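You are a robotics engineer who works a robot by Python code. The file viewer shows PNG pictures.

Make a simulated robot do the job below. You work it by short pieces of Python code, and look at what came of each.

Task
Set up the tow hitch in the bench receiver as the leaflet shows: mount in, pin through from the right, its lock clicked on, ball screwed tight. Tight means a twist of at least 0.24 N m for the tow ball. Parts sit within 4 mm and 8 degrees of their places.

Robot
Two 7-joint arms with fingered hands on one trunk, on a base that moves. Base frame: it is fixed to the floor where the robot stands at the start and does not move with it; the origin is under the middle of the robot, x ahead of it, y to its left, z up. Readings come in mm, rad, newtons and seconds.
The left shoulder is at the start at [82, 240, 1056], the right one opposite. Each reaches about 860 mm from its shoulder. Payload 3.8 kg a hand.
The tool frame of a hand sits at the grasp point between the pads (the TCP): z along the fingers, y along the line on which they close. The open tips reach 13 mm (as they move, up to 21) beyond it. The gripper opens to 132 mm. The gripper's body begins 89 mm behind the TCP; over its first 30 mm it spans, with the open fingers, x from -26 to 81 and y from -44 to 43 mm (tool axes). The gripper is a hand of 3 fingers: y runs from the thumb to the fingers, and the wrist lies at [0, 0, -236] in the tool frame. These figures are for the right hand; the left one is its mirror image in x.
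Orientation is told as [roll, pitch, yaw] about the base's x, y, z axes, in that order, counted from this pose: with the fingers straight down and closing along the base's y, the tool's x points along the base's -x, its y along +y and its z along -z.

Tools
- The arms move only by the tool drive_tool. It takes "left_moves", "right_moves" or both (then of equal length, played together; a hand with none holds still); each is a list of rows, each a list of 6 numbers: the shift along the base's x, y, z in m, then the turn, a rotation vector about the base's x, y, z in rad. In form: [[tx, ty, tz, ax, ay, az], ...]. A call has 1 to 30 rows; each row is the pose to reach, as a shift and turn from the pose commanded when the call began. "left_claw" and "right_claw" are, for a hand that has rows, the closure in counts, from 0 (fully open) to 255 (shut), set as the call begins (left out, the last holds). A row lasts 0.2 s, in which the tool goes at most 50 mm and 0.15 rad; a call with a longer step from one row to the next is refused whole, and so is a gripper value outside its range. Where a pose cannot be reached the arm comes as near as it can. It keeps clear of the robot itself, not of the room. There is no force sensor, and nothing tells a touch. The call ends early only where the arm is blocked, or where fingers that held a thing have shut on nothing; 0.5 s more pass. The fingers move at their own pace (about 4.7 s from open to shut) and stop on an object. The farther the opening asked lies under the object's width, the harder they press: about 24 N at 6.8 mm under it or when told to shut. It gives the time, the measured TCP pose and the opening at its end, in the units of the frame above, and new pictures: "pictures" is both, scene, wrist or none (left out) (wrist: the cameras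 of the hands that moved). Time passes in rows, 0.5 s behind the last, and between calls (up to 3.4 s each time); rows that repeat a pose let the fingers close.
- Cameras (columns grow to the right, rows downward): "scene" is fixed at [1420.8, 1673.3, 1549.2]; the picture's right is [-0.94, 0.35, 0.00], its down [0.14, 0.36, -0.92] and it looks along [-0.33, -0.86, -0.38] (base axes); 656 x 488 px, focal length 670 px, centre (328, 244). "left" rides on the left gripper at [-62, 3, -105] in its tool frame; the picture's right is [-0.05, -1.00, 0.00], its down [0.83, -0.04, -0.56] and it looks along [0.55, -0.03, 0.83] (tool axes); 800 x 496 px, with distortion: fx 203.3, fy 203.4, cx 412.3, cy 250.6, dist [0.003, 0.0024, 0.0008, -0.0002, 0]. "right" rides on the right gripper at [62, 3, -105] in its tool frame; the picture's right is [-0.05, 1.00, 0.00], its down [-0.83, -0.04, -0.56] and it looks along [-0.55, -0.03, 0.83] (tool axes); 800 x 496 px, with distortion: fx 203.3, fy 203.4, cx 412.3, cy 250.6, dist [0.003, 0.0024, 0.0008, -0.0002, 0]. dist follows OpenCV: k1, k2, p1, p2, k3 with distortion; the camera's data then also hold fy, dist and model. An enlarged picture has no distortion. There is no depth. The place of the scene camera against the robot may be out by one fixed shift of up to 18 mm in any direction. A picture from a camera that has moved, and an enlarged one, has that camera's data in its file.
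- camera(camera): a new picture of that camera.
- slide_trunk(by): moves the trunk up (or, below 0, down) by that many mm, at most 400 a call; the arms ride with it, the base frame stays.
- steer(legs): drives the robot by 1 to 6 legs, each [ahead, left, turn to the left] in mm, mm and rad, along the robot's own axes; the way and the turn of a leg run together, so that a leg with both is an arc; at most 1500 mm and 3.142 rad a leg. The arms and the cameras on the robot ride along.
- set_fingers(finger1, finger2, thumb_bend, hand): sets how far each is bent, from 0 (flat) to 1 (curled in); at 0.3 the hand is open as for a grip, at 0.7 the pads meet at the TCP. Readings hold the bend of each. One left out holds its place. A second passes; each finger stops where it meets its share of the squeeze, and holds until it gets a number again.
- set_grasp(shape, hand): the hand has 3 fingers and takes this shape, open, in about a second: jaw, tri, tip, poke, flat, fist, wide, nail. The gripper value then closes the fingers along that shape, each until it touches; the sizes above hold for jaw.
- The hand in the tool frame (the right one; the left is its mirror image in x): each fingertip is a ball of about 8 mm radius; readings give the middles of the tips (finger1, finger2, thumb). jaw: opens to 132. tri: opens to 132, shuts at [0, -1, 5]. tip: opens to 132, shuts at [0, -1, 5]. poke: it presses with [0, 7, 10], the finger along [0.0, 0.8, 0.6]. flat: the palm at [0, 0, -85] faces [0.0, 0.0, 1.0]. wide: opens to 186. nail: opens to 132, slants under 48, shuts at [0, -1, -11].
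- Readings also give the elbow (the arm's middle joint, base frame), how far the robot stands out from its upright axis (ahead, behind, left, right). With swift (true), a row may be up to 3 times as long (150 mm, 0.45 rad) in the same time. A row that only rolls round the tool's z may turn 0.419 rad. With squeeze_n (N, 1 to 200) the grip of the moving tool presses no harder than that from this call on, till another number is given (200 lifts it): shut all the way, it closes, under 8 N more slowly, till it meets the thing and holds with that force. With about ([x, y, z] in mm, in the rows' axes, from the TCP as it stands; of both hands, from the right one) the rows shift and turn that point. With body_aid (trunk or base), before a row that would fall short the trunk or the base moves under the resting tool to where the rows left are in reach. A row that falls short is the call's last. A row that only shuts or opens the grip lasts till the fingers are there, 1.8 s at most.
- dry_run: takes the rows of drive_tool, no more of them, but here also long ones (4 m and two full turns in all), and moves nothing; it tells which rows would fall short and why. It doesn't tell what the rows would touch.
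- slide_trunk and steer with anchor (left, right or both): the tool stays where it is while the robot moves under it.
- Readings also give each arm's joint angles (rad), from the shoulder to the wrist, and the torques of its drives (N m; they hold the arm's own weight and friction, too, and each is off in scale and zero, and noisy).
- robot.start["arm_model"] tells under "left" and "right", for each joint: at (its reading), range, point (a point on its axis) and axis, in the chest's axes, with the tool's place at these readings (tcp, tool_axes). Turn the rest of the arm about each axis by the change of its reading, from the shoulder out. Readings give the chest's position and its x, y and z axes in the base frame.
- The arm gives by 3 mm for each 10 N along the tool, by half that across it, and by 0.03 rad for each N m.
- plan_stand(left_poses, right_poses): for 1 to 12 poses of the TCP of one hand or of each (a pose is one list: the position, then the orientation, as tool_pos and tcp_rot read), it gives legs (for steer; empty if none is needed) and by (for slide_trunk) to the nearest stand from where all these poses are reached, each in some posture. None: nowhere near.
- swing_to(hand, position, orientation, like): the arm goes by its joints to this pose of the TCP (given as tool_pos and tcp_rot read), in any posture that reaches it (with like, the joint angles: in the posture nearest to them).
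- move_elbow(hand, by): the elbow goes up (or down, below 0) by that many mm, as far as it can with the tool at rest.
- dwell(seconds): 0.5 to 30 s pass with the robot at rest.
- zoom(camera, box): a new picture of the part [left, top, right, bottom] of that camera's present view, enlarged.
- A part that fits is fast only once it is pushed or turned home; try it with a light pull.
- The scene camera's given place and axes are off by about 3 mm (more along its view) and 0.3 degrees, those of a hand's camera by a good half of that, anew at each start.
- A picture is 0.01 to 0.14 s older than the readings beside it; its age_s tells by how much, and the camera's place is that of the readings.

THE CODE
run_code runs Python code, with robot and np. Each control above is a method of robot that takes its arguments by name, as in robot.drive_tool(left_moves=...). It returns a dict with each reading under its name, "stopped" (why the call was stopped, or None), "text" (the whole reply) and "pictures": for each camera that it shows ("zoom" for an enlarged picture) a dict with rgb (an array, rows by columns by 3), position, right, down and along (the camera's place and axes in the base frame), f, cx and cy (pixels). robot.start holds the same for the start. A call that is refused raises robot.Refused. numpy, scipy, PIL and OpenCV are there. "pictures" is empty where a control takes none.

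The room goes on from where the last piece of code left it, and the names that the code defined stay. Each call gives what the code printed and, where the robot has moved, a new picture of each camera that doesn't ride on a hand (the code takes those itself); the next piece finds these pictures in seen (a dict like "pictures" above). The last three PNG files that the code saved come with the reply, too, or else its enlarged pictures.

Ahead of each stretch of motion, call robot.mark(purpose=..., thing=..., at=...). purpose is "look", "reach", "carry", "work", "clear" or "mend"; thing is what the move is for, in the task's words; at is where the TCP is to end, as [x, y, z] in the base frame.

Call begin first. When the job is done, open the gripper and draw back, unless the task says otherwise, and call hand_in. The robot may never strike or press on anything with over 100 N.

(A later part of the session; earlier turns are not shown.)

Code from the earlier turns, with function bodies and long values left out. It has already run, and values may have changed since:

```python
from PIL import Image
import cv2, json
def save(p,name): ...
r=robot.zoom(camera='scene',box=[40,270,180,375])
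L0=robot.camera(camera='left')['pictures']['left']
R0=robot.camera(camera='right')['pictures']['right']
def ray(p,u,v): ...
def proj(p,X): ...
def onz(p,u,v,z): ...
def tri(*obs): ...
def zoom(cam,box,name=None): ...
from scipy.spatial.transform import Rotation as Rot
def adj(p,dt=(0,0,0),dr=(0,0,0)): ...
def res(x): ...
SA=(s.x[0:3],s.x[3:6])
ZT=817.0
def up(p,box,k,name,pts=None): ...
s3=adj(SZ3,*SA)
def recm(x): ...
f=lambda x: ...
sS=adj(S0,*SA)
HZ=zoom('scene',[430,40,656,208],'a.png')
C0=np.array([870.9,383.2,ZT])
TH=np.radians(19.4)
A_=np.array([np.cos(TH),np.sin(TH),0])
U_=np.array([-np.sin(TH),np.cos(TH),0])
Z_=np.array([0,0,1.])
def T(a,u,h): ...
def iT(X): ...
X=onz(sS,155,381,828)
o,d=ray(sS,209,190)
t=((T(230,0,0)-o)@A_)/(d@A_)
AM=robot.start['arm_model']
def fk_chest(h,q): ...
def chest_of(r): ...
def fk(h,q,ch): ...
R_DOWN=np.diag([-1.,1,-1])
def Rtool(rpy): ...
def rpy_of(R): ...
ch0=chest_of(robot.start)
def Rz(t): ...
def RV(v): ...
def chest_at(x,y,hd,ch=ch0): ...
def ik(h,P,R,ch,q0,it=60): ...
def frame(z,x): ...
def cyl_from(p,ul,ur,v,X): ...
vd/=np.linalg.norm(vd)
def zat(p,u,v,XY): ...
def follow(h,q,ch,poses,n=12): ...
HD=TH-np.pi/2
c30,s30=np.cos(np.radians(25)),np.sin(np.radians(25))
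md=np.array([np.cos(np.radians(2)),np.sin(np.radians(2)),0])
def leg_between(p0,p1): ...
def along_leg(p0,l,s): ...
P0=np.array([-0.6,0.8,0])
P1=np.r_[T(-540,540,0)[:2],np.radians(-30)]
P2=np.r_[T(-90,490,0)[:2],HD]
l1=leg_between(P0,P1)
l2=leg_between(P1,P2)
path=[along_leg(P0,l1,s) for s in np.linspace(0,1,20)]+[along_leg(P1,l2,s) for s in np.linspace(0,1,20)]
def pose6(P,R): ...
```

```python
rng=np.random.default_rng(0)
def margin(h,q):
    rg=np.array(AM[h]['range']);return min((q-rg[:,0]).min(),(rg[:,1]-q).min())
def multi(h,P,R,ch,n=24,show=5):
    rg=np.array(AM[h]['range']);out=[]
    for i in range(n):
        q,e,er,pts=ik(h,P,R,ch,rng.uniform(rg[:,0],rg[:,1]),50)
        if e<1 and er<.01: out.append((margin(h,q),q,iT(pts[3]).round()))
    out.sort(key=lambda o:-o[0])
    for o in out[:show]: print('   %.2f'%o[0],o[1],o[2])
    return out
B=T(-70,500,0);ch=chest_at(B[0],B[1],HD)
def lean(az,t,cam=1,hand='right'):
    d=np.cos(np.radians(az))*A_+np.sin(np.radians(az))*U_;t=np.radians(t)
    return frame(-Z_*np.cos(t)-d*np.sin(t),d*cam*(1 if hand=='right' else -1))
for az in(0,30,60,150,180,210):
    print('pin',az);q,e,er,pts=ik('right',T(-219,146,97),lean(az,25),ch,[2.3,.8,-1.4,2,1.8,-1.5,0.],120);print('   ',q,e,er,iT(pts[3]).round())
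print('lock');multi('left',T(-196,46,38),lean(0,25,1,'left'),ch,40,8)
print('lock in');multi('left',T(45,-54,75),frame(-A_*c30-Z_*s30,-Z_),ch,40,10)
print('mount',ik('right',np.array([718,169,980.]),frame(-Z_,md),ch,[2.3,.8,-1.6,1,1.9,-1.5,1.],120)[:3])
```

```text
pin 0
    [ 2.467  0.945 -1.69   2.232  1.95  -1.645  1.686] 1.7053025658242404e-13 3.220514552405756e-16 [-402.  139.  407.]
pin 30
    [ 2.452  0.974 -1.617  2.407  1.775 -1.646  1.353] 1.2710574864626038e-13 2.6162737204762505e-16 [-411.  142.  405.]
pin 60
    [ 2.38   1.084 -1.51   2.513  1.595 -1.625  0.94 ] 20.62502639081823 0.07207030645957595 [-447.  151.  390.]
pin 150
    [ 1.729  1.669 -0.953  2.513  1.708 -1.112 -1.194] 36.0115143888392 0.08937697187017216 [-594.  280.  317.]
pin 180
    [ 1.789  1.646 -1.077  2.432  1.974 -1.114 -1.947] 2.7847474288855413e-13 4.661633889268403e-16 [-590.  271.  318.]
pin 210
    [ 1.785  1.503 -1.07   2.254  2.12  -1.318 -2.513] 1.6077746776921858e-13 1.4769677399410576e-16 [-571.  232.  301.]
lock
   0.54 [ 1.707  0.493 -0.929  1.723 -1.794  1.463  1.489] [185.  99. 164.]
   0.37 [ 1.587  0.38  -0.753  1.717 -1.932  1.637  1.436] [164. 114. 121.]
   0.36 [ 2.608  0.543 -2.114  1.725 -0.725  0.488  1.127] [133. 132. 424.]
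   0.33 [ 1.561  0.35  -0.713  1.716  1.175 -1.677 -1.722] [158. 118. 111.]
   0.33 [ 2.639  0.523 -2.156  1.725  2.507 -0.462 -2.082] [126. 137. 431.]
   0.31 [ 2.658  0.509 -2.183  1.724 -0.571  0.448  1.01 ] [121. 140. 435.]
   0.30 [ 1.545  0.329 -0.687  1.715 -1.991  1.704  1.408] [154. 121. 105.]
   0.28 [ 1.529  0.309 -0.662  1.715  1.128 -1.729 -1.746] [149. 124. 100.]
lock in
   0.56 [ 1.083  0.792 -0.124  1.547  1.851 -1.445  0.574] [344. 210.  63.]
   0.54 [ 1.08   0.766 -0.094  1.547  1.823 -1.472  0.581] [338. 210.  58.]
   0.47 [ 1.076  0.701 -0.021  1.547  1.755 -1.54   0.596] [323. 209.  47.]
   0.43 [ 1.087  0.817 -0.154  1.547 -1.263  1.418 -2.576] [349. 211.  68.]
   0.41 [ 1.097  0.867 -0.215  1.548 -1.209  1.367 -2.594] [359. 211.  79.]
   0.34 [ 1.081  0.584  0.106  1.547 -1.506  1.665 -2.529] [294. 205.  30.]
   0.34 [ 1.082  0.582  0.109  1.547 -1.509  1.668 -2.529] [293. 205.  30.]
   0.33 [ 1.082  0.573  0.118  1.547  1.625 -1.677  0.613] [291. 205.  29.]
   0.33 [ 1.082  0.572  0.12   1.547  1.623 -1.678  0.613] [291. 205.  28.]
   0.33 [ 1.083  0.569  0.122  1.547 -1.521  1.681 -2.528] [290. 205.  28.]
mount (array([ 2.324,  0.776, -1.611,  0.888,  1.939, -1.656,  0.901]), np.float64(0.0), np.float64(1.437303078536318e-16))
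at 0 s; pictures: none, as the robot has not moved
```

```python
Pready=T(130,120,235);Rready=frame(-Z_,-A_)
qs0=np.array(robot.start['left_joint angles'])
for seed in([1.9,.9,-1,1.9,-1.4,1.6,1.0],[1.9,.9,-1,1.9,1.7,-1.6,-2.0]):
    q,e,er,pts=ik('left',Pready,Rready,ch,seed,100);print('ready',q,e,er,iT(pts[3]).round())
    for s_ in np.linspace(0,1,7):
        p,R,pts,_=fk('left',qs0+(q-qs0)*s_,ch0);print('    ',p.round(),R[:,2],pts[3].round())
    sg=-1 if seed[4]>0 else 1
    follow('left',q,ch,[
     ('lock above',T(-150,46,170),lean(0,25,1,'left')),
     ('lock',T(-196,46,38),lean(0,25,1,'left')),('lock up',T(-150,46,170),lean(0,25,1,'left')),
     ('mid',T(0,0,180),frame(-Z_*.7-A_*.7,sg*U_)),
     ('lock pre',T(90,-54,75),frame(-A_*c30-Z_*s30,-Z_)),('lock in',T(45,-54,75),frame(-A_*c30-Z_*s30,-Z_))])
```

```text
ready [ 2.585  1.47  -1.482  2.105 -0.954  1.705  1.211] 2.5421149729252077e-13 5.188629588734304e-16 [395. 246. 415.]
     [ 358.  487. 1089.] [ 0.002  0.001 -1.   ] [  67.  494. 1256.]
     [ 369.  459. 1056.] [ 0.013 -0.137 -0.99 ] [  78.  522. 1215.]
     [ 386.  411. 1034.] [-0.004 -0.232 -0.973] [ 108.  537. 1182.]
     [ 400.  352. 1027.] [-0.037 -0.267 -0.963] [ 150.  538. 1166.]
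     [ 403.  292. 1031.] [-0.063 -0.236 -0.97 ] [ 195.  525. 1169.]
     [ 395.  239. 1040.] [-0.056 -0.143 -0.988] [ 232.  500. 1192.]
     [ 380.  200. 1052.] [ 0. -0. -1.] [ 254.  465. 1232.]
lock above   [ 2.391  0.859 -1.481  1.767 -1.088  1.084  1.377] err 0.0 worst 0.0 turn 25 elbow [239. 124. 390.]
lock         [ 2.242  0.661 -1.633  1.733 -1.32   0.85   1.479] err 0.0 worst 0.0 turn 0 elbow [188.  96. 330.]
lock up      [ 2.392  0.859 -1.483  1.767 -1.087  1.084  1.377] err 0.0 worst 0.0 turn 0 elbow [239. 124. 390.]
mid          [ 1.886  1.332 -1.089  1.85  -0.925  1.067 -0.681] err 0.0 worst 0.0 turn 92 elbow [395. 188. 300.]
lock pre     [ 1.148  1.134 -0.477  1.497 -0.876  1.234 -2.798] err 0.0 worst 0.0 turn 92 elbow [409. 224. 141.]
lock in      [ 1.117  0.935 -0.304  1.549 -1.13   1.297 -2.624] err 0.0 worst 0.0 turn 0 elbow [372. 211.  95.]
ready [ 2.583  1.47  -1.479  2.105  2.187 -1.706 -1.931] 2.5421149729252077e-13 1.5574018767700883e-16 [395. 246. 414.]
     [ 358.  487. 1089.] [ 0.002  0.001 -1.   ] [  67.  494. 1256.]
     [ 465.  337. 1140.] [ 0.416 -0.654 -0.632] [  78.  522. 1215.]
     [ 533.  280. 1273.] [ 0.619 -0.785  0.035] [ 108.  537. 1183.]
     [ 602.  296. 1317.] [ 0.82  -0.507  0.265] [ 150.  538. 1166.]
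     [ 638.  265. 1232.] [ 0.929 -0.351 -0.118] [ 195.  525. 1169.]
     [ 556.  197. 1105.] [ 0.622 -0.32  -0.715] [ 232.  500. 1192.]
     [ 380.  200. 1052.] [ 0. -0. -1.] [ 254.  465. 1231.]
lock above   [ 2.389  0.859 -1.48   1.767  2.053 -1.085 -1.764] err 0.0 worst 0.0 turn 25 elbow [239. 124. 389.]
lock         [ 2.24   0.661 -1.631  1.733  1.82  -0.851 -1.662] err 0.0 worst 0.0 turn 0 elbow [189.  95. 330.]
lock up      [ 2.39   0.859 -1.481  1.767  2.054 -1.084 -1.764] err 0.0 worst 0.0 turn 0 elbow [239. 124. 390.]
mid          [ 2.267  1.381 -1.606  1.855  2.459 -0.901 -0.872] err 0.0 worst 0.0 turn 92 elbow [388. 202. 363.]
lock pre     [ 1.329  1.292 -0.85   1.508  2.542 -1.089  0.171] err 0.0 worst 0.0 turn 92 elbow [422. 220. 196.]
lock in      [ 1.362  1.226 -0.861  1.564  2.465 -1.003  0.266] err 0.0 worst 0.0 turn 0 elbow [408. 205. 188.]
at 0 s; pictures: none, as the robot has not moved
```

```python
def caps(h,q,ch,op=74):
    p,R,pts,_=fk(h,q,ch);sx=1 if h=='right' else -1
    L=lambda v:p+R@np.array(v,float)
    return [(pts[1],pts[3],48),(pts[3],pts[5],40),(pts[5],L([0,0,-100]),42),(L([0,30,-90]),L([0,op,5]),22),(L([0,-30,-90]),L([0,-op,5]),12),(L([sx*62,0,-105]),L([0,0,-110]),16)]
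def draw_caps(cs,name,base=None):
    base=base or sS
    im=cv2.resize(base['rgb'],None,fx=2,fy=2);ov=im.copy()
    for a,b,r_ in cs:
        for s_ in np.linspace(0,1,20):
            X=a+(b-a)*s_;u,v=proj(base,X)[0]*2;rr=2*r_*base['f']/((X-base['position'])@base['along'])
            cv2.circle(ov,(int(u),int(v)),int(rr),(0,90,255),-1)
    Image.fromarray(cv2.addWeighted(im,.5,ov,.5,0)[0:800,400:1312]).save(name)
for i,(a0,P) in enumerate([(-70,(170,70,220)),(-130,(150,70,220)),(-130,(150,120,250))]):
    B=T(a0,500,0);ch=chest_at(B[0],B[1],HD)
    q,e,er,pts=ik('left',T(*P),lean(0,30,1,'left'),ch,[2.5,1.4,-1.4,2,-1,1.3,1.2],100);print(q,e,iT(pts[3]).round())
    for s_ in np.linspace(0,1,5):
        p,R,pts,_=fk('left',qs0+(q-qs0)*s_,ch0);print('    ',p.round(),R[:,2],pts[3].round())
    draw_caps(caps('left',q,ch)+[(B+[0,0,100],B+[0,0,200],200)],'abc'[i]+'.png')
    ro=np.radians(45);dd=Z_*np.cos(ro)+U_*np.sin(ro)
    follow('left',q,ch,[
     ('lock',T(-196,46,38),lean(0,30,1,'left')),('lock up',T(-150,46,170),lean(0,30,1,'left')),
     ('lock pre',T(90,-54,75),frame(-A_*.866-dd*.5,-dd)),('lock in',T(45,-54,75),frame(-A_*.866-dd*.5,-dd))])
```

```text
[ 2.283  1.775 -1.429  1.946 -0.784  1.413  0.704] 5.684341886080802e-14 [454. 310. 359.]
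     [ 358.  487. 1089.] [ 0.002  0.001 -1.   ] [  67.  494. 1256.]
     [ 381.  454. 1052.] [ 0.069 -0.201 -0.977] [  75.  523. 1212.]
     [ 409.  394. 1031.] [ 0.083 -0.364 -0.928] [ 105.  539. 1179.]
     [ 428.  318. 1028.] [ 0.051 -0.467 -0.883] [ 148.  538. 1166.]
     [ 430.  240. 1037.] [ 0.    -0.5   -0.866] [ 190.  524. 1176.]
lock         [ 2.215  0.708 -1.64   1.779 -1.336  0.751  1.468] err 0.0 worst 0.0 turn 0 elbow [205.  96. 325.]
lock up      [ 2.361  0.911 -1.48   1.816 -1.085  0.992  1.358] err 0.0 worst 0.0 turn 0 elbow [256. 126. 383.]
lock pre     [ 1.63   1.57  -1.465  1.885  0.02   0.446  2.085] err 0.0 worst 0.0 turn 149 elbow [449. 257. 277.]
lock in      [ 1.686  1.491 -1.493  1.935 -0.007  0.316  2.135] err 0.0 worst 0.0 turn 0 elbow [436. 234. 272.]
[ 2.268  1.838 -1.443  1.885 -0.773  1.48   0.595] 1.6077746776921858e-13 [401. 329. 355.]
     [ 358.  487. 1089.] [ 0.002  0.001 -1.   ] [  67.  494. 1256.]
     [ 376.  462. 1055.] [ 0.062 -0.193 -0.979] [  71.  522. 1215.]
     [ 401.  413. 1034.] [ 0.076 -0.353 -0.933] [  96.  538. 1182.]
     [ 422.  348. 1029.] [ 0.048 -0.458 -0.888] [ 133.  541. 1166.]
     [ 430.  280. 1037.] [ 0.    -0.5   -0.866] [ 171.  531. 1172.]
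lock         [ 2.184  0.886 -1.647  1.911 -1.332  0.752  1.401] err 0.0 worst 0.0 turn 0 elbow [202. 110. 327.]
lock up      [ 2.337  1.087 -1.485  1.919 -1.046  1.012  1.269] err 0.0 worst 0.0 turn 0 elbow [249. 148. 380.]
lock pre     [ 1.682  1.651 -1.584  1.786  0.118  0.629  1.97 ] err 0.0 worst 0.0 turn 149 elbow [397. 277. 292.]
lock in      [ 1.711  1.594 -1.58   1.864  0.112  0.493  1.996] err 0.0 worst 0.0 turn 0 elbow [390. 260. 288.]
[ 2.349  1.944 -1.391  1.995 -0.716  1.557  0.685] 0.0 [409. 363. 352.]
     [ 358.  487. 1089.] [ 0.002  0.001 -1.   ] [  67.  494. 1256.]
     [ 366.  456. 1066.] [ 0.063 -0.183 -0.981] [  63.  519. 1219.]
     [ 378.  405. 1054.] [ 0.079 -0.34  -0.937] [  78.  536. 1187.]
     [ 386.  343. 1055.] [ 0.052 -0.45  -0.892] [ 106.  542. 1169.]
     [ 380.  280. 1067.] [ 0.    -0.5   -0.866] [ 137.  539. 1169.]
lock         [ 2.177  0.887 -1.638  1.911 -1.337  0.758  1.404] err 0.0 worst 0.0 turn 0 elbow [203. 109. 325.]
lock up      [ 2.33   1.087 -1.476  1.919 -1.051  1.017  1.272] err 0.0 worst 0.0 turn 0 elbow [250. 148. 379.]
lock pre     [ 1.673  1.651 -1.574  1.786  0.113  0.629  1.974] err 0.0 worst 0.0 turn 149 elbow [397. 277. 292.]
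lock in      [ 1.704  1.594 -1.571  1.864  0.105  0.493  2.002] err 0.0 worst 0.0 turn 0 elbow [390. 260. 287.]
at 0 s; pictures: a.png, b.png, c.png
```

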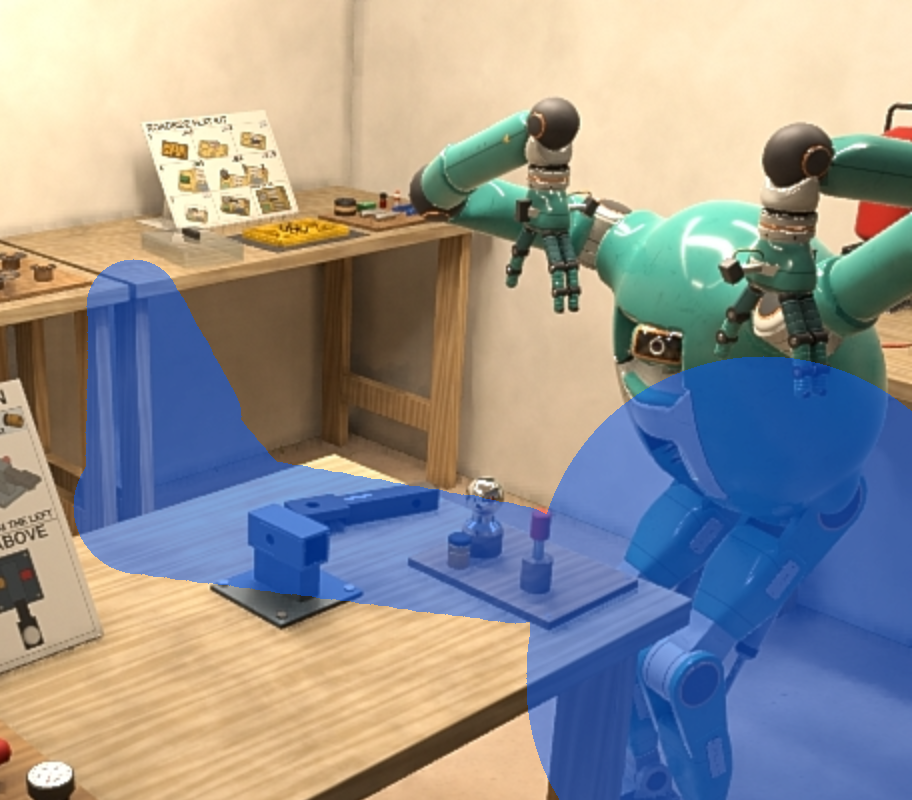

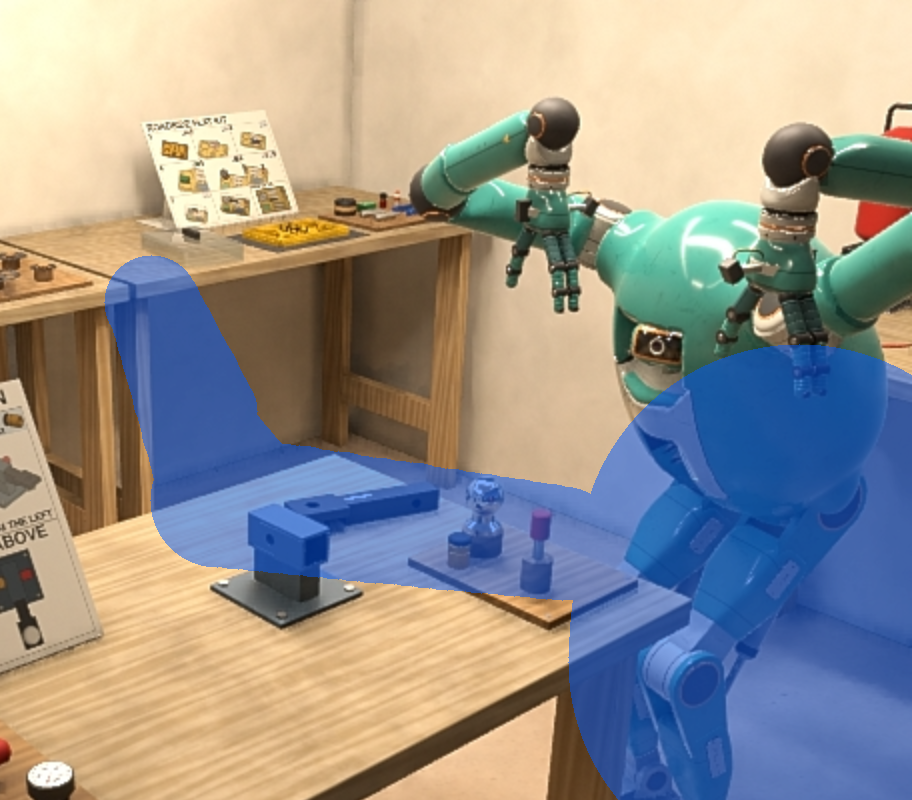

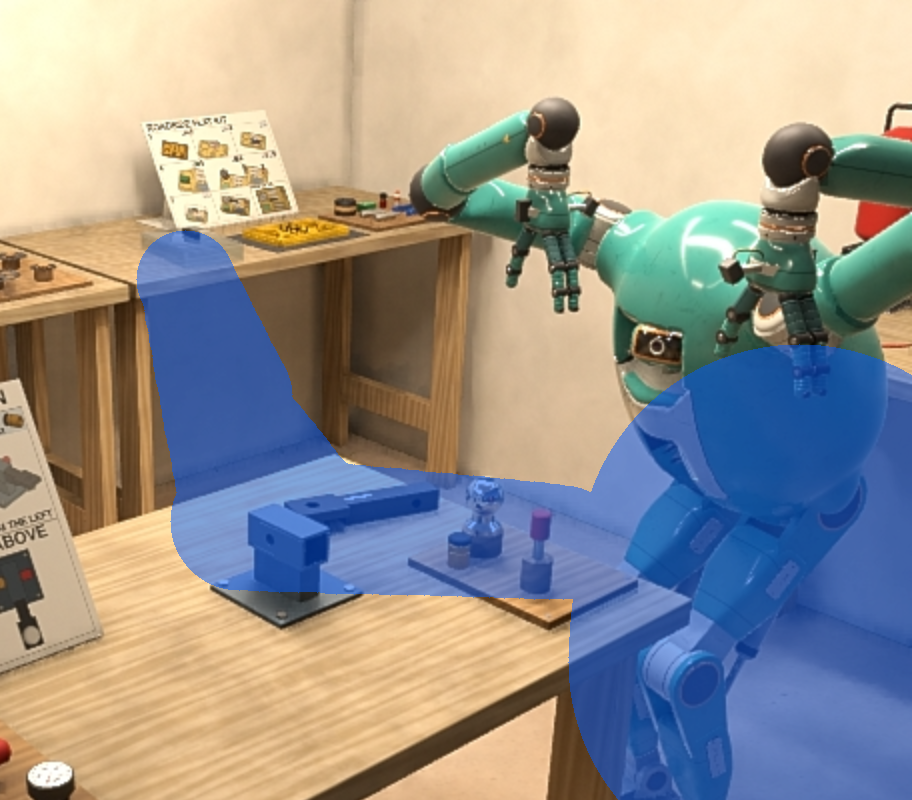

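```python
c30,s30=np.cos(np.radians(30)),0.5
for i,(a0,hd,P) in enumerate([(-200,-58,(130,90,230)),(-250,-50,(130,90,230)),(-250,-58,(110,90,230))]):
    print('=====',a0,hd)
    B=T(a0,500,0);ch=chest_at(B[0],B[1],np.radians(hd))
    q,e,er,pts=ik('left',T(*P),lean(0,30,1,'left'),ch,[2.6,1.3,-1.5,1.5,-1,1.3,1.2],100);print(q,e,iT(pts[3]).round())
    for s_ in np.linspace(0,1,3):
        p,R,pts,_=fk('left',qs0+(q-qs0)*s_,ch0);print('    ',p.round(),R[:,2],pts[3].round())
    draw_caps(caps('left',q,ch)+[(B+[0,0,100],B+[0,0,200],200)],'abc'[i]+'.png')
    ro=np.radians(35);dd=Z_*np.cos(ro)+U_*np.sin(ro)
    follow('left',q,ch,[
     ('lock',T(-196,46,38),lean(0,30,1,'left')),('lock up',T(-150,46,170),lean(0,30,1,'left')),
     ('lock pre',T(90,-54,75),frame(-A_*.866-dd*.5,-dd)),('lock in',T(45,-54,75),frame(-A_*.866-dd*.5,-dd))])
    follow('right',robot.start['right_joint angles'],ch,[
     ('m above',np.array([718,169,950.]),frame(-Z_,md)),('m grasp',np.array([718,169,838.]),frame(-Z_,md)),
     ('m up',np.array([718,169,980.]),frame(-Z_,md)),('m pre',T(0,130,80),frame(-Z_,U_)),('m in',T(0,25,80),frame(-Z_,U_)),
     ('pin',T(-219,146,97),lean(0,30)),('pin up',T(-219,146,200),lean(0,30)),
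     ('pin pre',T(-120,-54,75),frame(A_*c30-Z_*s30,Z_)),('pin in',T(-42,-54,75),frame(A_*c30-Z_*s30,Z_)),
     ('ball',T(-250,37,90),frame(-Z_,A_)),('ball in',T(0,89,140),frame(-Z_,A_))])
```

```text
===== -200 -58
[ 2.307  1.578 -1.479  1.677 -0.742  1.542  0.442] 1.6077746776921858e-13 [336. 368. 369.]
     [ 358.  487. 1089.] [ 0.002  0.001 -1.   ] [  67.  494. 1256.]
     [ 428.  396. 1028.] [ 0.028 -0.429 -0.903] [ 135.  540. 1167.]
     [ 472.  233. 1047.] [-0.109 -0.488 -0.866] [ 246.  495. 1186.]
lock         [ 2.211  0.78  -1.664  1.784 -1.126  0.785  1.067] err 0.0 worst 0.0 turn 0 elbow [178. 175. 328.]
lock up      [ 2.358  0.964 -1.517  1.766 -0.909  1.059  0.979] err 0.0 worst 0.0 turn 0 elbow [215. 215. 382.]
lock pre     [ 1.934  1.302 -1.787  1.363  0.032  0.958  2.222] err 0.0 worst 0.0 turn 155 elbow [319. 288. 288.]
lock in      [ 1.96   1.276 -1.786  1.473  0.031  0.826  2.249] err 0.0 worst 0.0 turn 0 elbow [313. 281. 291.]
m above      [ 2.305  0.882 -1.656  1.106  1.953 -1.561  1.204] err 0.0 worst 0.0 turn 120 elbow [-432.   55.  361.]
m grasp      [ 2.143  0.865 -1.702  1.184  1.881 -1.357  1.248] err 0.0 worst 0.0 turn 0 elbow [-436.   43.  312.]
m up         [ 2.348  0.873 -1.646  1.056  1.969 -1.62   1.182] err 0.0 worst 0.0 turn 0 elbow [-426.   59.  373.]
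m pre        [ 2.326  0.443 -1.458  1.61   1.848 -1.442  0.291] err 0.0 worst 0.0 turn 107 elbow [-292.   72.  347.]
m in         [ 2.275  0.447 -1.478  1.284  1.835 -1.5   -0.043] err 0.0 worst 0.0 turn 0 elbow [-296.   66.  330.]
pin          [ 2.536  0.709 -1.761  2.03   2.128 -1.627  1.873] err 0.0 worst 0.0 turn 94 elbow [-368.   82.  419.]
pin up       [ 2.723  0.784 -1.702  1.933  2.31  -1.799  1.755] err 0.0 worst 0.0 turn 0 elbow [-391.  115.  472.]
pin pre      [ 1.694  1.263 -1.292  1.818  2.301 -0.508  0.666] err 0.0 worst 0.0 turn 90 elbow [-583.   87.  247.]
pin in       [ 1.837  1.065 -1.413  1.719  2.194 -0.421  0.835] err 0.0 worst 0.0 turn 0 elbow [-519.   56.  251.]
ball         [ 2.501  1.218 -1.862  2.071  1.944 -1.262  1.445] err 0.0 worst 0.0 turn 60 elbow [-531.  100.  407.]
ball in      [ 2.583  0.48  -1.69   1.447  2.155 -1.362  1.603] err 0.0 worst 0.0 turn 0 elbow [-295.  104.  422.]
===== -250 -50
[ 2.278  1.371 -1.466  1.421 -0.75   1.636  0.276] 2.3437142008433856e-13 [280. 380. 369.]
     [ 358.  487. 1089.] [ 0.002  0.001 -1.   ] [  67.  494. 1256.]
     [ 452.  397. 1021.] [-0.009 -0.475 -0.88 ] [ 166.  538. 1154.]
     [ 517.  211. 1047.] [-0.176 -0.468 -0.866] [ 299.  454. 1186.]
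lock         [ 2.187  0.716 -1.626  1.678 -1.041  0.87   0.864] err 0.0 worst 0.0 turn 0 elbow [154. 220. 317.]
lock up      [ 2.336  0.877 -1.494  1.637 -0.856  1.142  0.802] err 0.0 worst 0.0 turn 0 elbow [181. 256. 374.]
lock pre     [ 1.94   1.047 -1.775  1.002  0.022  1.193  2.226] err 0.0 worst 0.0 turn 155 elbow [252. 294. 266.]
lock in      [ 1.968  1.054 -1.777  1.163  0.021  1.043  2.25 ] err 0.0 worst 0.0 turn 0 elbow [252. 295. 275.]
m above      [ 2.303  0.997 -1.668  1.204  1.947 -1.551  1.323] err 0.0 worst 0.0 turn 128 elbow [-455.   28.  364.]
m grasp      [ 2.137  0.977 -1.714  1.278  1.872 -1.341  1.365] err 0.0 worst 0.0 turn 0 elbow [-456.   16.  317.]
m up         [ 2.346  0.989 -1.657  1.158  1.964 -1.611  1.303] err 0.0 worst 0.0 turn 0 elbow [-450.   32.  376.]
m pre        [ 2.312  0.468 -1.471  1.546  1.848 -1.452  0.338] err 0.0 worst 0.0 turn 107 elbow [-289.   58.  344.]
m in         [ 2.26   0.491 -1.489  1.246  1.834 -1.505  0.012] err 0.0 worst 0.0 turn 0 elbow [-298.   50.  328.]
pin          [ 2.514  0.726 -1.761  1.991  2.166 -1.633  1.955] err 0.0 worst 0.0 turn 94 elbow [-364.   58.  413.]
pin up       [ 2.717  0.791 -1.729  1.894  2.352 -1.796  1.84 ] err 0.0 worst 0.0 turn 0 elbow [-387.   90.  470.]
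pin pre      [ 1.719  1.362 -1.365  1.905  2.222 -0.377  0.807] err 0.0 worst 0.0 turn 90 elbow [-596.   50.  264.]
pin in       [ 1.89   1.151 -1.516  1.782  2.097 -0.297  1.008] err 0.0 worst 0.0 turn 0 elbow [-525.   22.  271.]
ball         [ 2.561  1.254 -1.941  2.109  1.955 -1.23   1.563] err 0.0 worst 0.0 turn 60 elbow [-534.   67.  415.]
ball in      [ 2.587  0.501 -1.752  1.391  2.186 -1.356  1.643] err 0.0 worst 0.0 turn 0 elbow [-295.   92.  423.]
===== -250 -58
[ 2.294  1.601 -1.488  1.61  -0.745  1.595  0.365] 2.0495186137532011e-13 [289. 375. 366.]
     [ 358.  487. 1089.] [ 0.002  0.001 -1.   ] [  67.  494. 1256.]
     [ 426.  410. 1029.] [ 0.025 -0.424 -0.905] [ 132.  540. 1168.]
     [ 479.  262. 1047.] [-0.109 -0.488 -0.866] [ 240.  499. 1183.]
lock         [ 2.176  0.914 -1.66   1.836 -1.101  0.816  0.967] err 0.0 worst 0.0 turn 0 elbow [167. 196. 325.]
lock up      [ 2.331  1.086 -1.521  1.793 -0.881  1.104  0.881] err 0.0 worst 0.0 turn 0 elbow [197. 238. 378.]
lock pre     [ 1.922  1.303 -1.822  1.205  0.06   1.118  2.178] err 0.0 worst 0.0 turn 155 elbow [270. 290. 284.]
lock in      [ 1.952  1.301 -1.822  1.348  0.057  0.974  2.202] err 0.0 worst 0.0 turn 0 elbow [268. 288. 290.]
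m above      [ 2.316  0.731 -1.659  0.954  1.971 -1.573  1.209] err 0.0 worst 0.0 turn 120 elbow [-433.   54.  357.]
m grasp      [ 2.157  0.718 -1.703  1.042  1.906 -1.374  1.257] err 0.0 worst 0.0 turn 0 elbow [-439.   42.  306.]
m up         [ 2.357  0.717 -1.65   0.897  1.985 -1.632  1.183] err 0.0 worst 0.0 turn 0 elbow [-426.   59.  369.]
m pre        [ 2.349  0.287 -1.46   1.378  1.861 -1.463  0.219] err 0.0 worst 0.0 turn 107 elbow [-296.   93.  340.]
m in         [ 2.3    0.263 -1.481  1.01   1.847 -1.526 -0.128] err 0.0 worst 0.0 turn 0 elbow [-292.   91.  322.]
pin          [ 2.542  0.564 -1.75   1.856  2.161 -1.645  1.846] err 0.0 worst 0.0 turn 94 elbow [-372.   89.  414.]
pin up       [ 2.732  0.631 -1.712  1.761  2.33  -1.803  1.729] err 0.0 worst 0.0 turn 0 elbow [-392.  122.  471.]
pin pre      [ 1.735  1.128 -1.295  1.761  2.144 -0.485  0.837] err 0.0 worst 0.0 turn 90 elbow [-595.   67.  237.]
pin in       [ 1.855  0.923 -1.391  1.621  2.062 -0.426  0.972] err 0.0 worst 0.0 turn 0 elbow [-525.   44.  241.]
ball         [ 2.469  1.067 -1.798  1.974  1.958 -1.268  1.509] err 0.0 worst 0.0 turn 60 elbow [-535.   82.  404.]
ball in      [ 2.556  0.313 -1.649  1.2    2.143 -1.434  1.556] err 0.0 worst 0.0 turn 0 elbow [-297.  118.  401.]
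at 0 s; pictures: a.png, b.png, c.png
```

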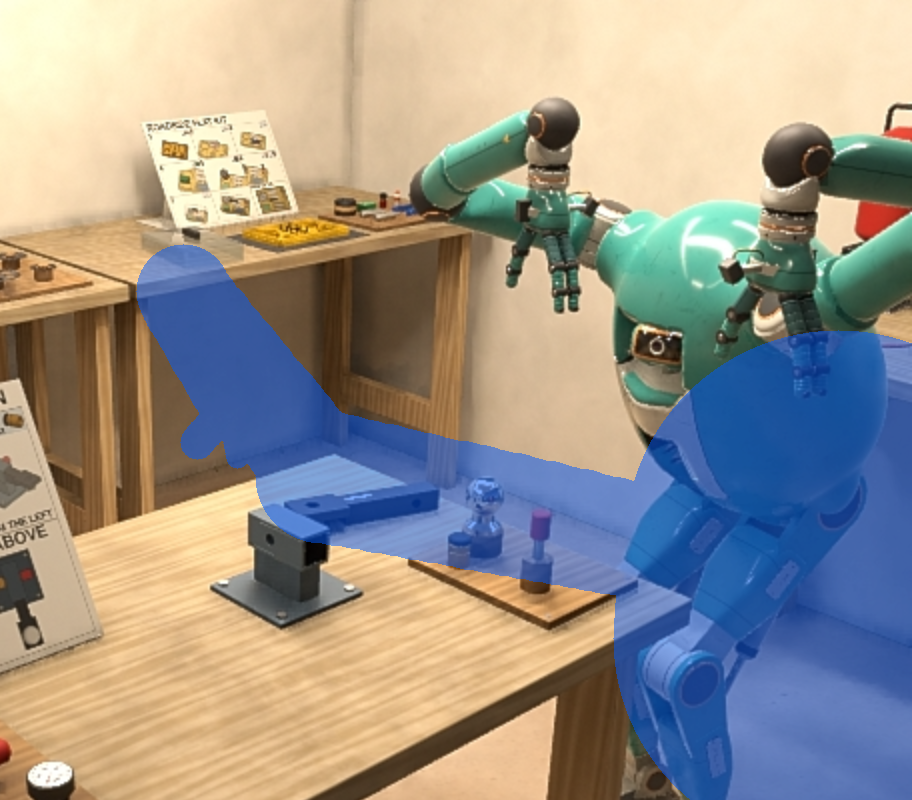

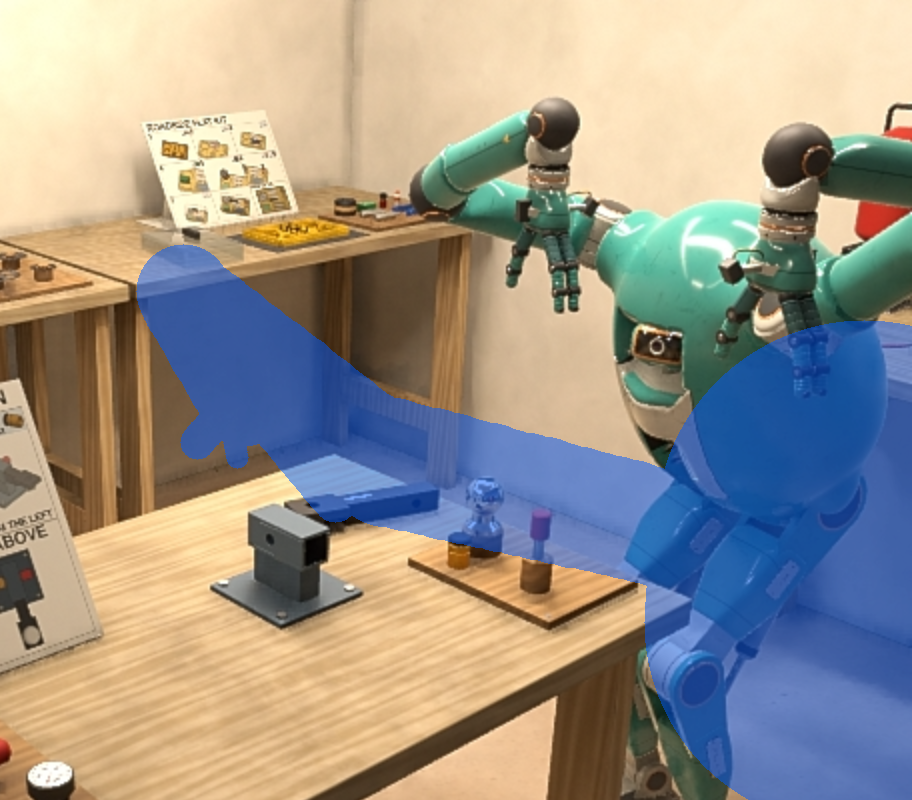

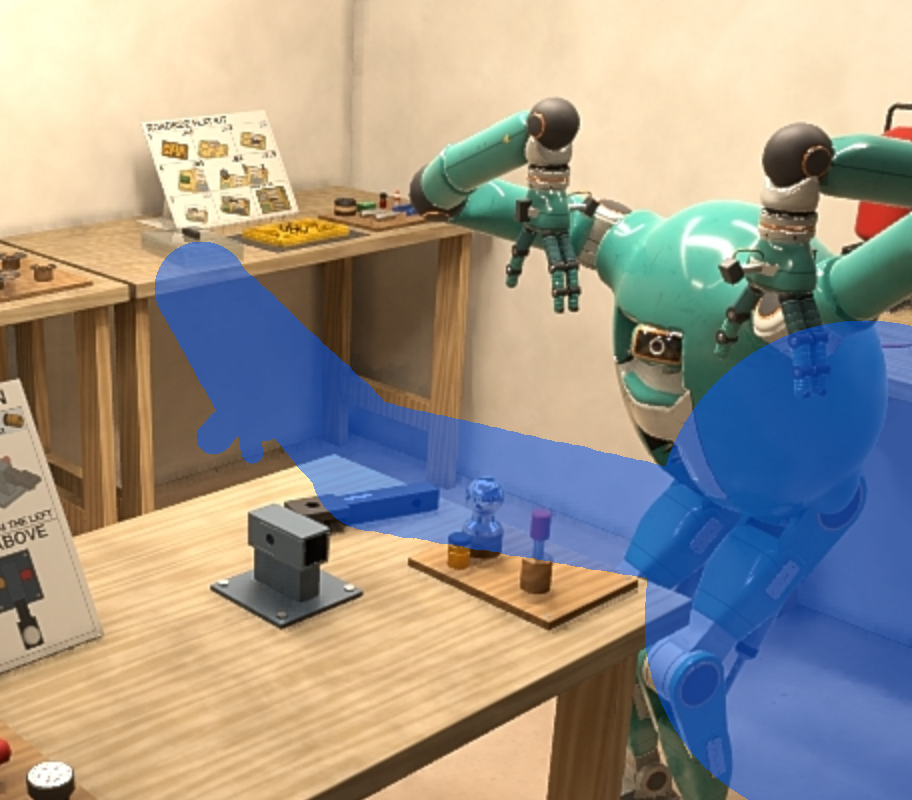

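```python
HD=np.radians(-54)
P1=np.r_[T(-600,450,0)[:2],np.radians(-22)];P2=np.r_[T(-250,502,0)[:2],HD]
l1=leg_between(P0,P1);l2=leg_between(P1,P2);print(l1,l2)
path=[along_leg(P0,l1,s) for s in np.linspace(0,1,20)]+[along_leg(P1,l2,s) for s in np.linspace(0,1,20)]
dmin=min(np.linalg.norm(p-[444,517]) for p in path);print('min corner distance',dmin)
assert dmin>250
ch=chest_at(P2[0],P2[1],HD)
robot.mark(purpose='reach',thing='mount',at=[float(v) for v in fk('right',robot.start['right_joint angles'],ch)[0]])
r=robot.steer(legs=[[float(v) for v in l1],[float(v) for v in l2]]);print(r['text']);last=r
L1=robot.camera(camera='left')['pictures']['left']; save(L1,'a.png')
R1=robot.camera(camera='right')['pictures']['right']; save(R1,'b.png')
```

```text
[np.float64(37.52945854260196), np.float64(630.0384409156367), np.float64(-0.3839724354387525)] [np.float64(146.6609858880283), np.float64(327.10931673536993), np.float64(-0.5585053606381855)]
min corner distance 238.96875064429634
Traceback (most recent call last):
  File "code15", line 7, in <module>
    assert dmin>250
           ^^^^^^^^
AssertionError
at 0 s; pictures: none, as the robot has not moved
```

```python
P1=np.r_[T(-590,500,0)[:2],np.radians(-22)]
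l1=leg_between(P0,P1);l2=leg_between(P1,P2);print(l1,l2)
path=[along_leg(P0,l1,s) for s in np.linspace(0,1,20)]+[along_leg(P1,l2,s) for s in np.linspace(0,1,20)]
dmin=min(np.linalg.norm(p-[444,517]) for p in path);print('min corner distance',dmin)
assert dmin>245
robot.mark(purpose='reach',thing='mount',at=[float(v) for v in fk('right',robot.start['right_joint angles'],chest_at(P2[0],P2[1],HD))[0]])
r=robot.steer(legs=[[float(v) for v in l1],[float(v) for v in l2]]);print(r['text']);last=r
L1=robot.camera(camera='left')['pictures']['left']; save(L1,'a.png')
R1=robot.camera(camera='right')['pictures']['right']; save(R1,'b.png')
```

```text
[np.float64(20.75001875018432), np.float64(678.5217523024045), np.float64(-0.3839724354387525)] [np.float64(183.87772164926287), np.float64(291.28242324582897), np.float64(-0.5585053606381855)]
min corner distance 252.2191928461703
clock: 9.5
left_tool_pos: [1072.3, 786.8, 1087.1]
left_tcp_rot: [-0.001, 0.0, -0.926]
left_gripper_width: 132.0
left_shape: jaw
left_bend: [0.3, 0.3, 0.3]
left_fingertips: [[-12.0, 73.4, 5.4], [12.4, 73.5, 5.1], [-0.4, -75.7, 3.4]]
left_joint angles: [1.079, 2.339, -0.417, 1.681, -0.89, 1.738, -1.47]
left_joint torques: [4.44, 9.15, 4.58, -1.63, 0.05, 0.24, -0.06]
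left_elbow: [902.8, 1021.1, 1259.0]
right_tool_pos: [708.1, 497.9, 1065.3]
right_tcp_rot: [0.001, -0.001, -0.927]
right_gripper_width: 131.9
right_shape: jaw
right_bend: [0.3, 0.3, 0.3]
right_fingertips: [[11.7, 73.3, 5.0], [-12.7, 74.2, 4.5], [-0.5, -74.3, 4.2]]
right_joint angles: [2.248, 0.602, -0.85, 1.756, 1.93, -2.011, 0.216]
right_joint torques: [12.68, 5.09, 4.98, -1.84, 0.52, 0.05, 0.06]
right_elbow: [513.5, 313.3, 1168.7]
trunk travel left (down, up): [-365.0, 116.0]
robot x, y, heading: [465.8, 782.7, -0.927]
stands out: [466.0, 280.0, 571.0, 312.0]
chest position: [492.1, 744.7, 1064.5]
chest axes: [[0.5317, -0.7076, -0.4654], [0.7993, 0.6009, -0.0004], [0.28, -0.3718, 0.8851]]
at 9 s; pictures: scene, a.png, b.png
```

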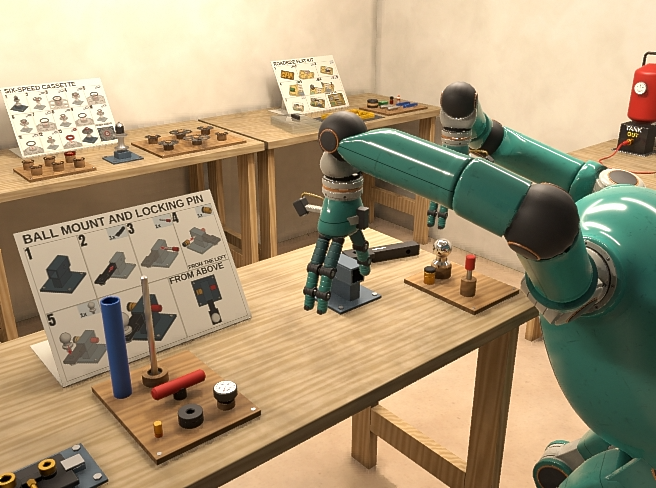

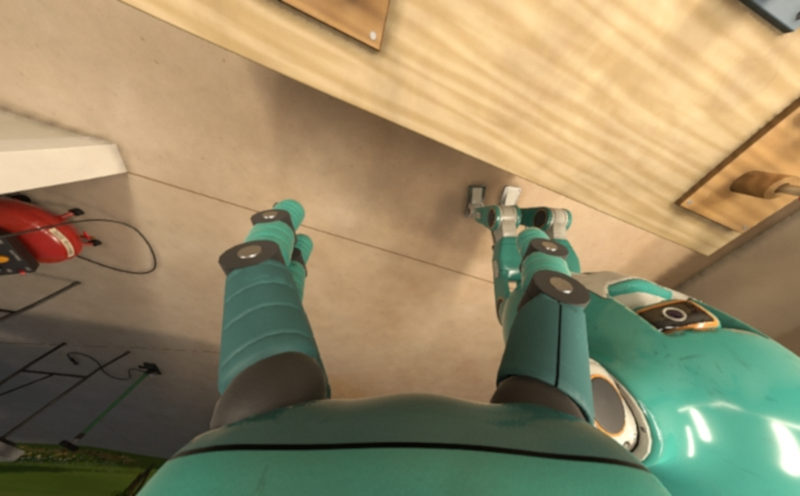

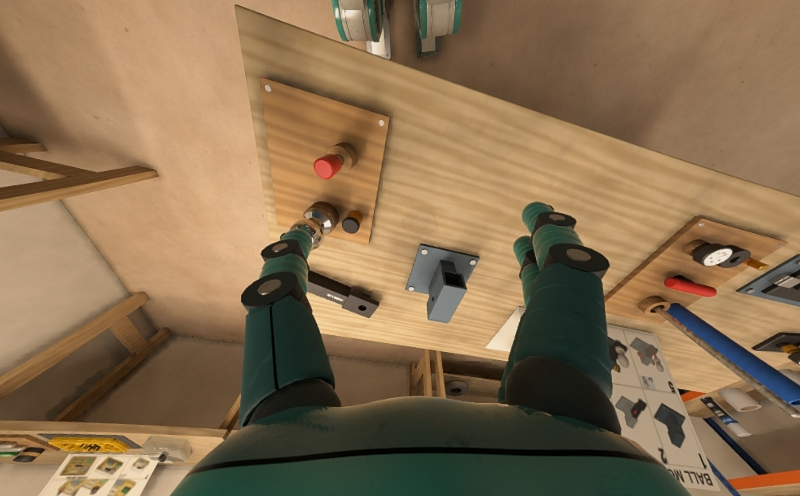

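```python
def zat_pt(cam,p,X,name=None,k=6):
    u,v=proj(p,X)[0];W,H=(656,488) if cam=='scene' else (800,496)
    w,h=W/k,H/k;l=min(max(u-w/2,0),W-w);t=min(max(v-h/2,0),H-h)
    z=zoom(cam,[l,t,l+w,t+h],name);z['cam']=cam;return z
R1a=zat_pt('right',R1,T(0,-40,40),'a.png')
R1b=zoom('right',[270,195,403,330],'b.png')
R1c=zoom('right',[250,70,430,190],'c.png')
st1=last
```

```text
at 9 s; pictures: a.png, b.png, c.png
```

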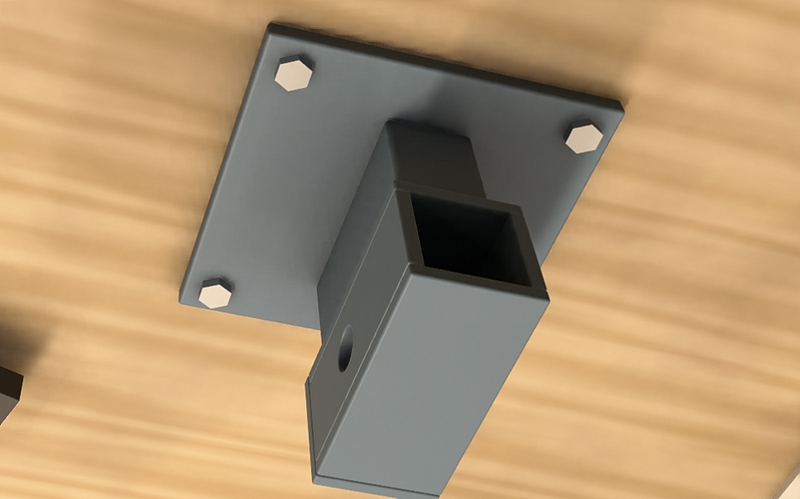

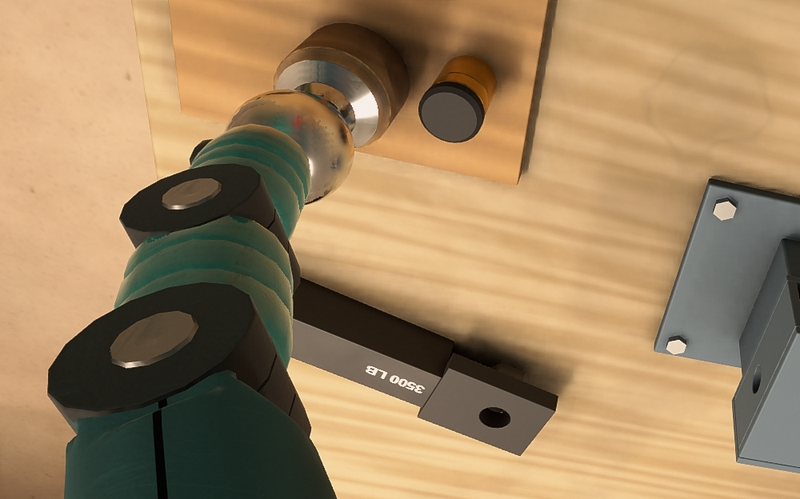

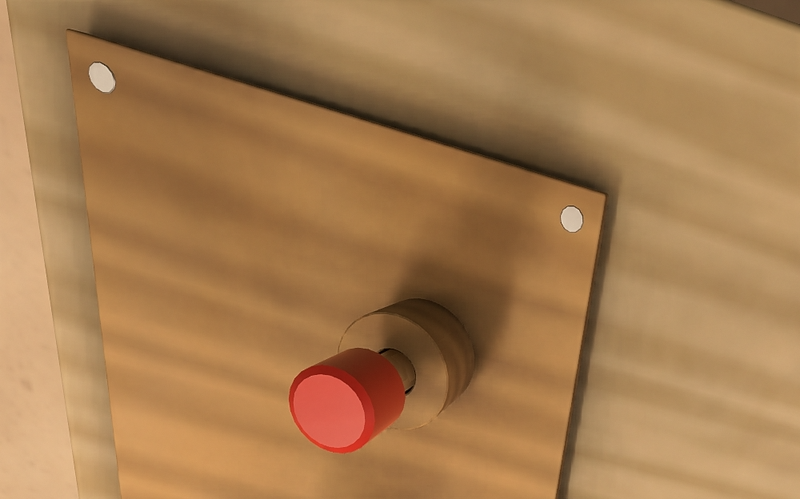

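```python
ch=chest_of(last); 
print(ch[1])
def chest_of(r):
    M=np.array(r['chest axes'],float).T;u_,_,vt=np.linalg.svd(M);return np.array(r['chest position'],float),u_@vt
ch=chest_of(last);print(fk('left',last['left_joint angles'],ch)[0])
PL=T(130,60,215);RL=lean(0,30,1,'left')
q,e,er,pts=ik('left',PL,RL,ch,[2.6,1.3,-1.5,1.5,-1,1.3,1.2],100);print(q,e,iT(pts[3]).round())
fl=lambda v:[float(x) for x in v]
robot.mark(purpose='reach',thing='lock',at=fl(PL))
r=robot.swing_to(hand='left',position=fl(PL),orientation=fl(rpy_of(RL)),like=fl(q));print(r['text']);last=r
L2=robot.camera(camera='left')['pictures']['left']; save(L2,'a.png')
L2a=zat_pt('left',L2,T(0,-45,45),'b.png',5)
L2b=zat_pt('left',L2,T(-220,90,50),'c.png',6)
```

```text
[[ 0.532  0.799  0.28 ]
 [-0.708  0.601 -0.372]
 [-0.465 -0.     0.885]]
[1071.217  785.603 1087.863]
[ 2.248  1.35  -1.484  1.331 -0.77   1.629  0.239] 2.0495186137532011e-13 [272. 352. 362.]
clock: 12.4
left_tool_pos: [973.4, 483.0, 1032.4]
left_tcp_rot: [0.0, 0.527, 0.338]
left_gripper_width: 132.0
left_shape: jaw
left_bend: [0.3, 0.3, 0.3]
left_fingertips: [[-12.0, 73.4, 5.4], [12.4, 73.5, 5.1], [-0.4, -75.7, 3.4]]
left_joint angles: [2.203, 1.347, -1.414, 1.333, -0.794, 1.644, 0.258]
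left_joint torques: [14.63, 0.96, 6.0, 0.35, 0.51, 0.02, -0.01]
left_elbow: [1013.3, 807.0, 1173.7]
right_tool_pos: [707.9, 497.9, 1065.4]
right_tcp_rot: [0.001, -0.001, -0.927]
right_gripper_width: 131.9
right_shape: jaw
right_bend: [0.3, 0.3, 0.3]
right_fingertips: [[11.7, 73.3, 5.0], [-12.7, 74.2, 4.5], [-0.5, -74.3, 4.2]]
right_joint angles: [2.248, 0.602, -0.85, 1.754, 1.93, -2.011, 0.216]
right_joint torques: [12.95, 4.95, 5.23, -1.45, 0.49, 0.09, 0.09]
right_elbow: [514.0, 316.0, 1164.4]
trunk travel left (down, up): [-365.0, 116.0]
robot x, y, heading: [466.0, 782.7, -0.927]
stands out: [632.0, 280.0, 522.0, 312.0]
chest position: [491.9, 744.7, 1064.4]
chest axes: [[0.5318, -0.7076, -0.4654], [0.7994, 0.6008, -0.0001], [0.2797, -0.372, 0.8851]]
at 12 s; pictures: scene, a.png, b.png, c.png
```

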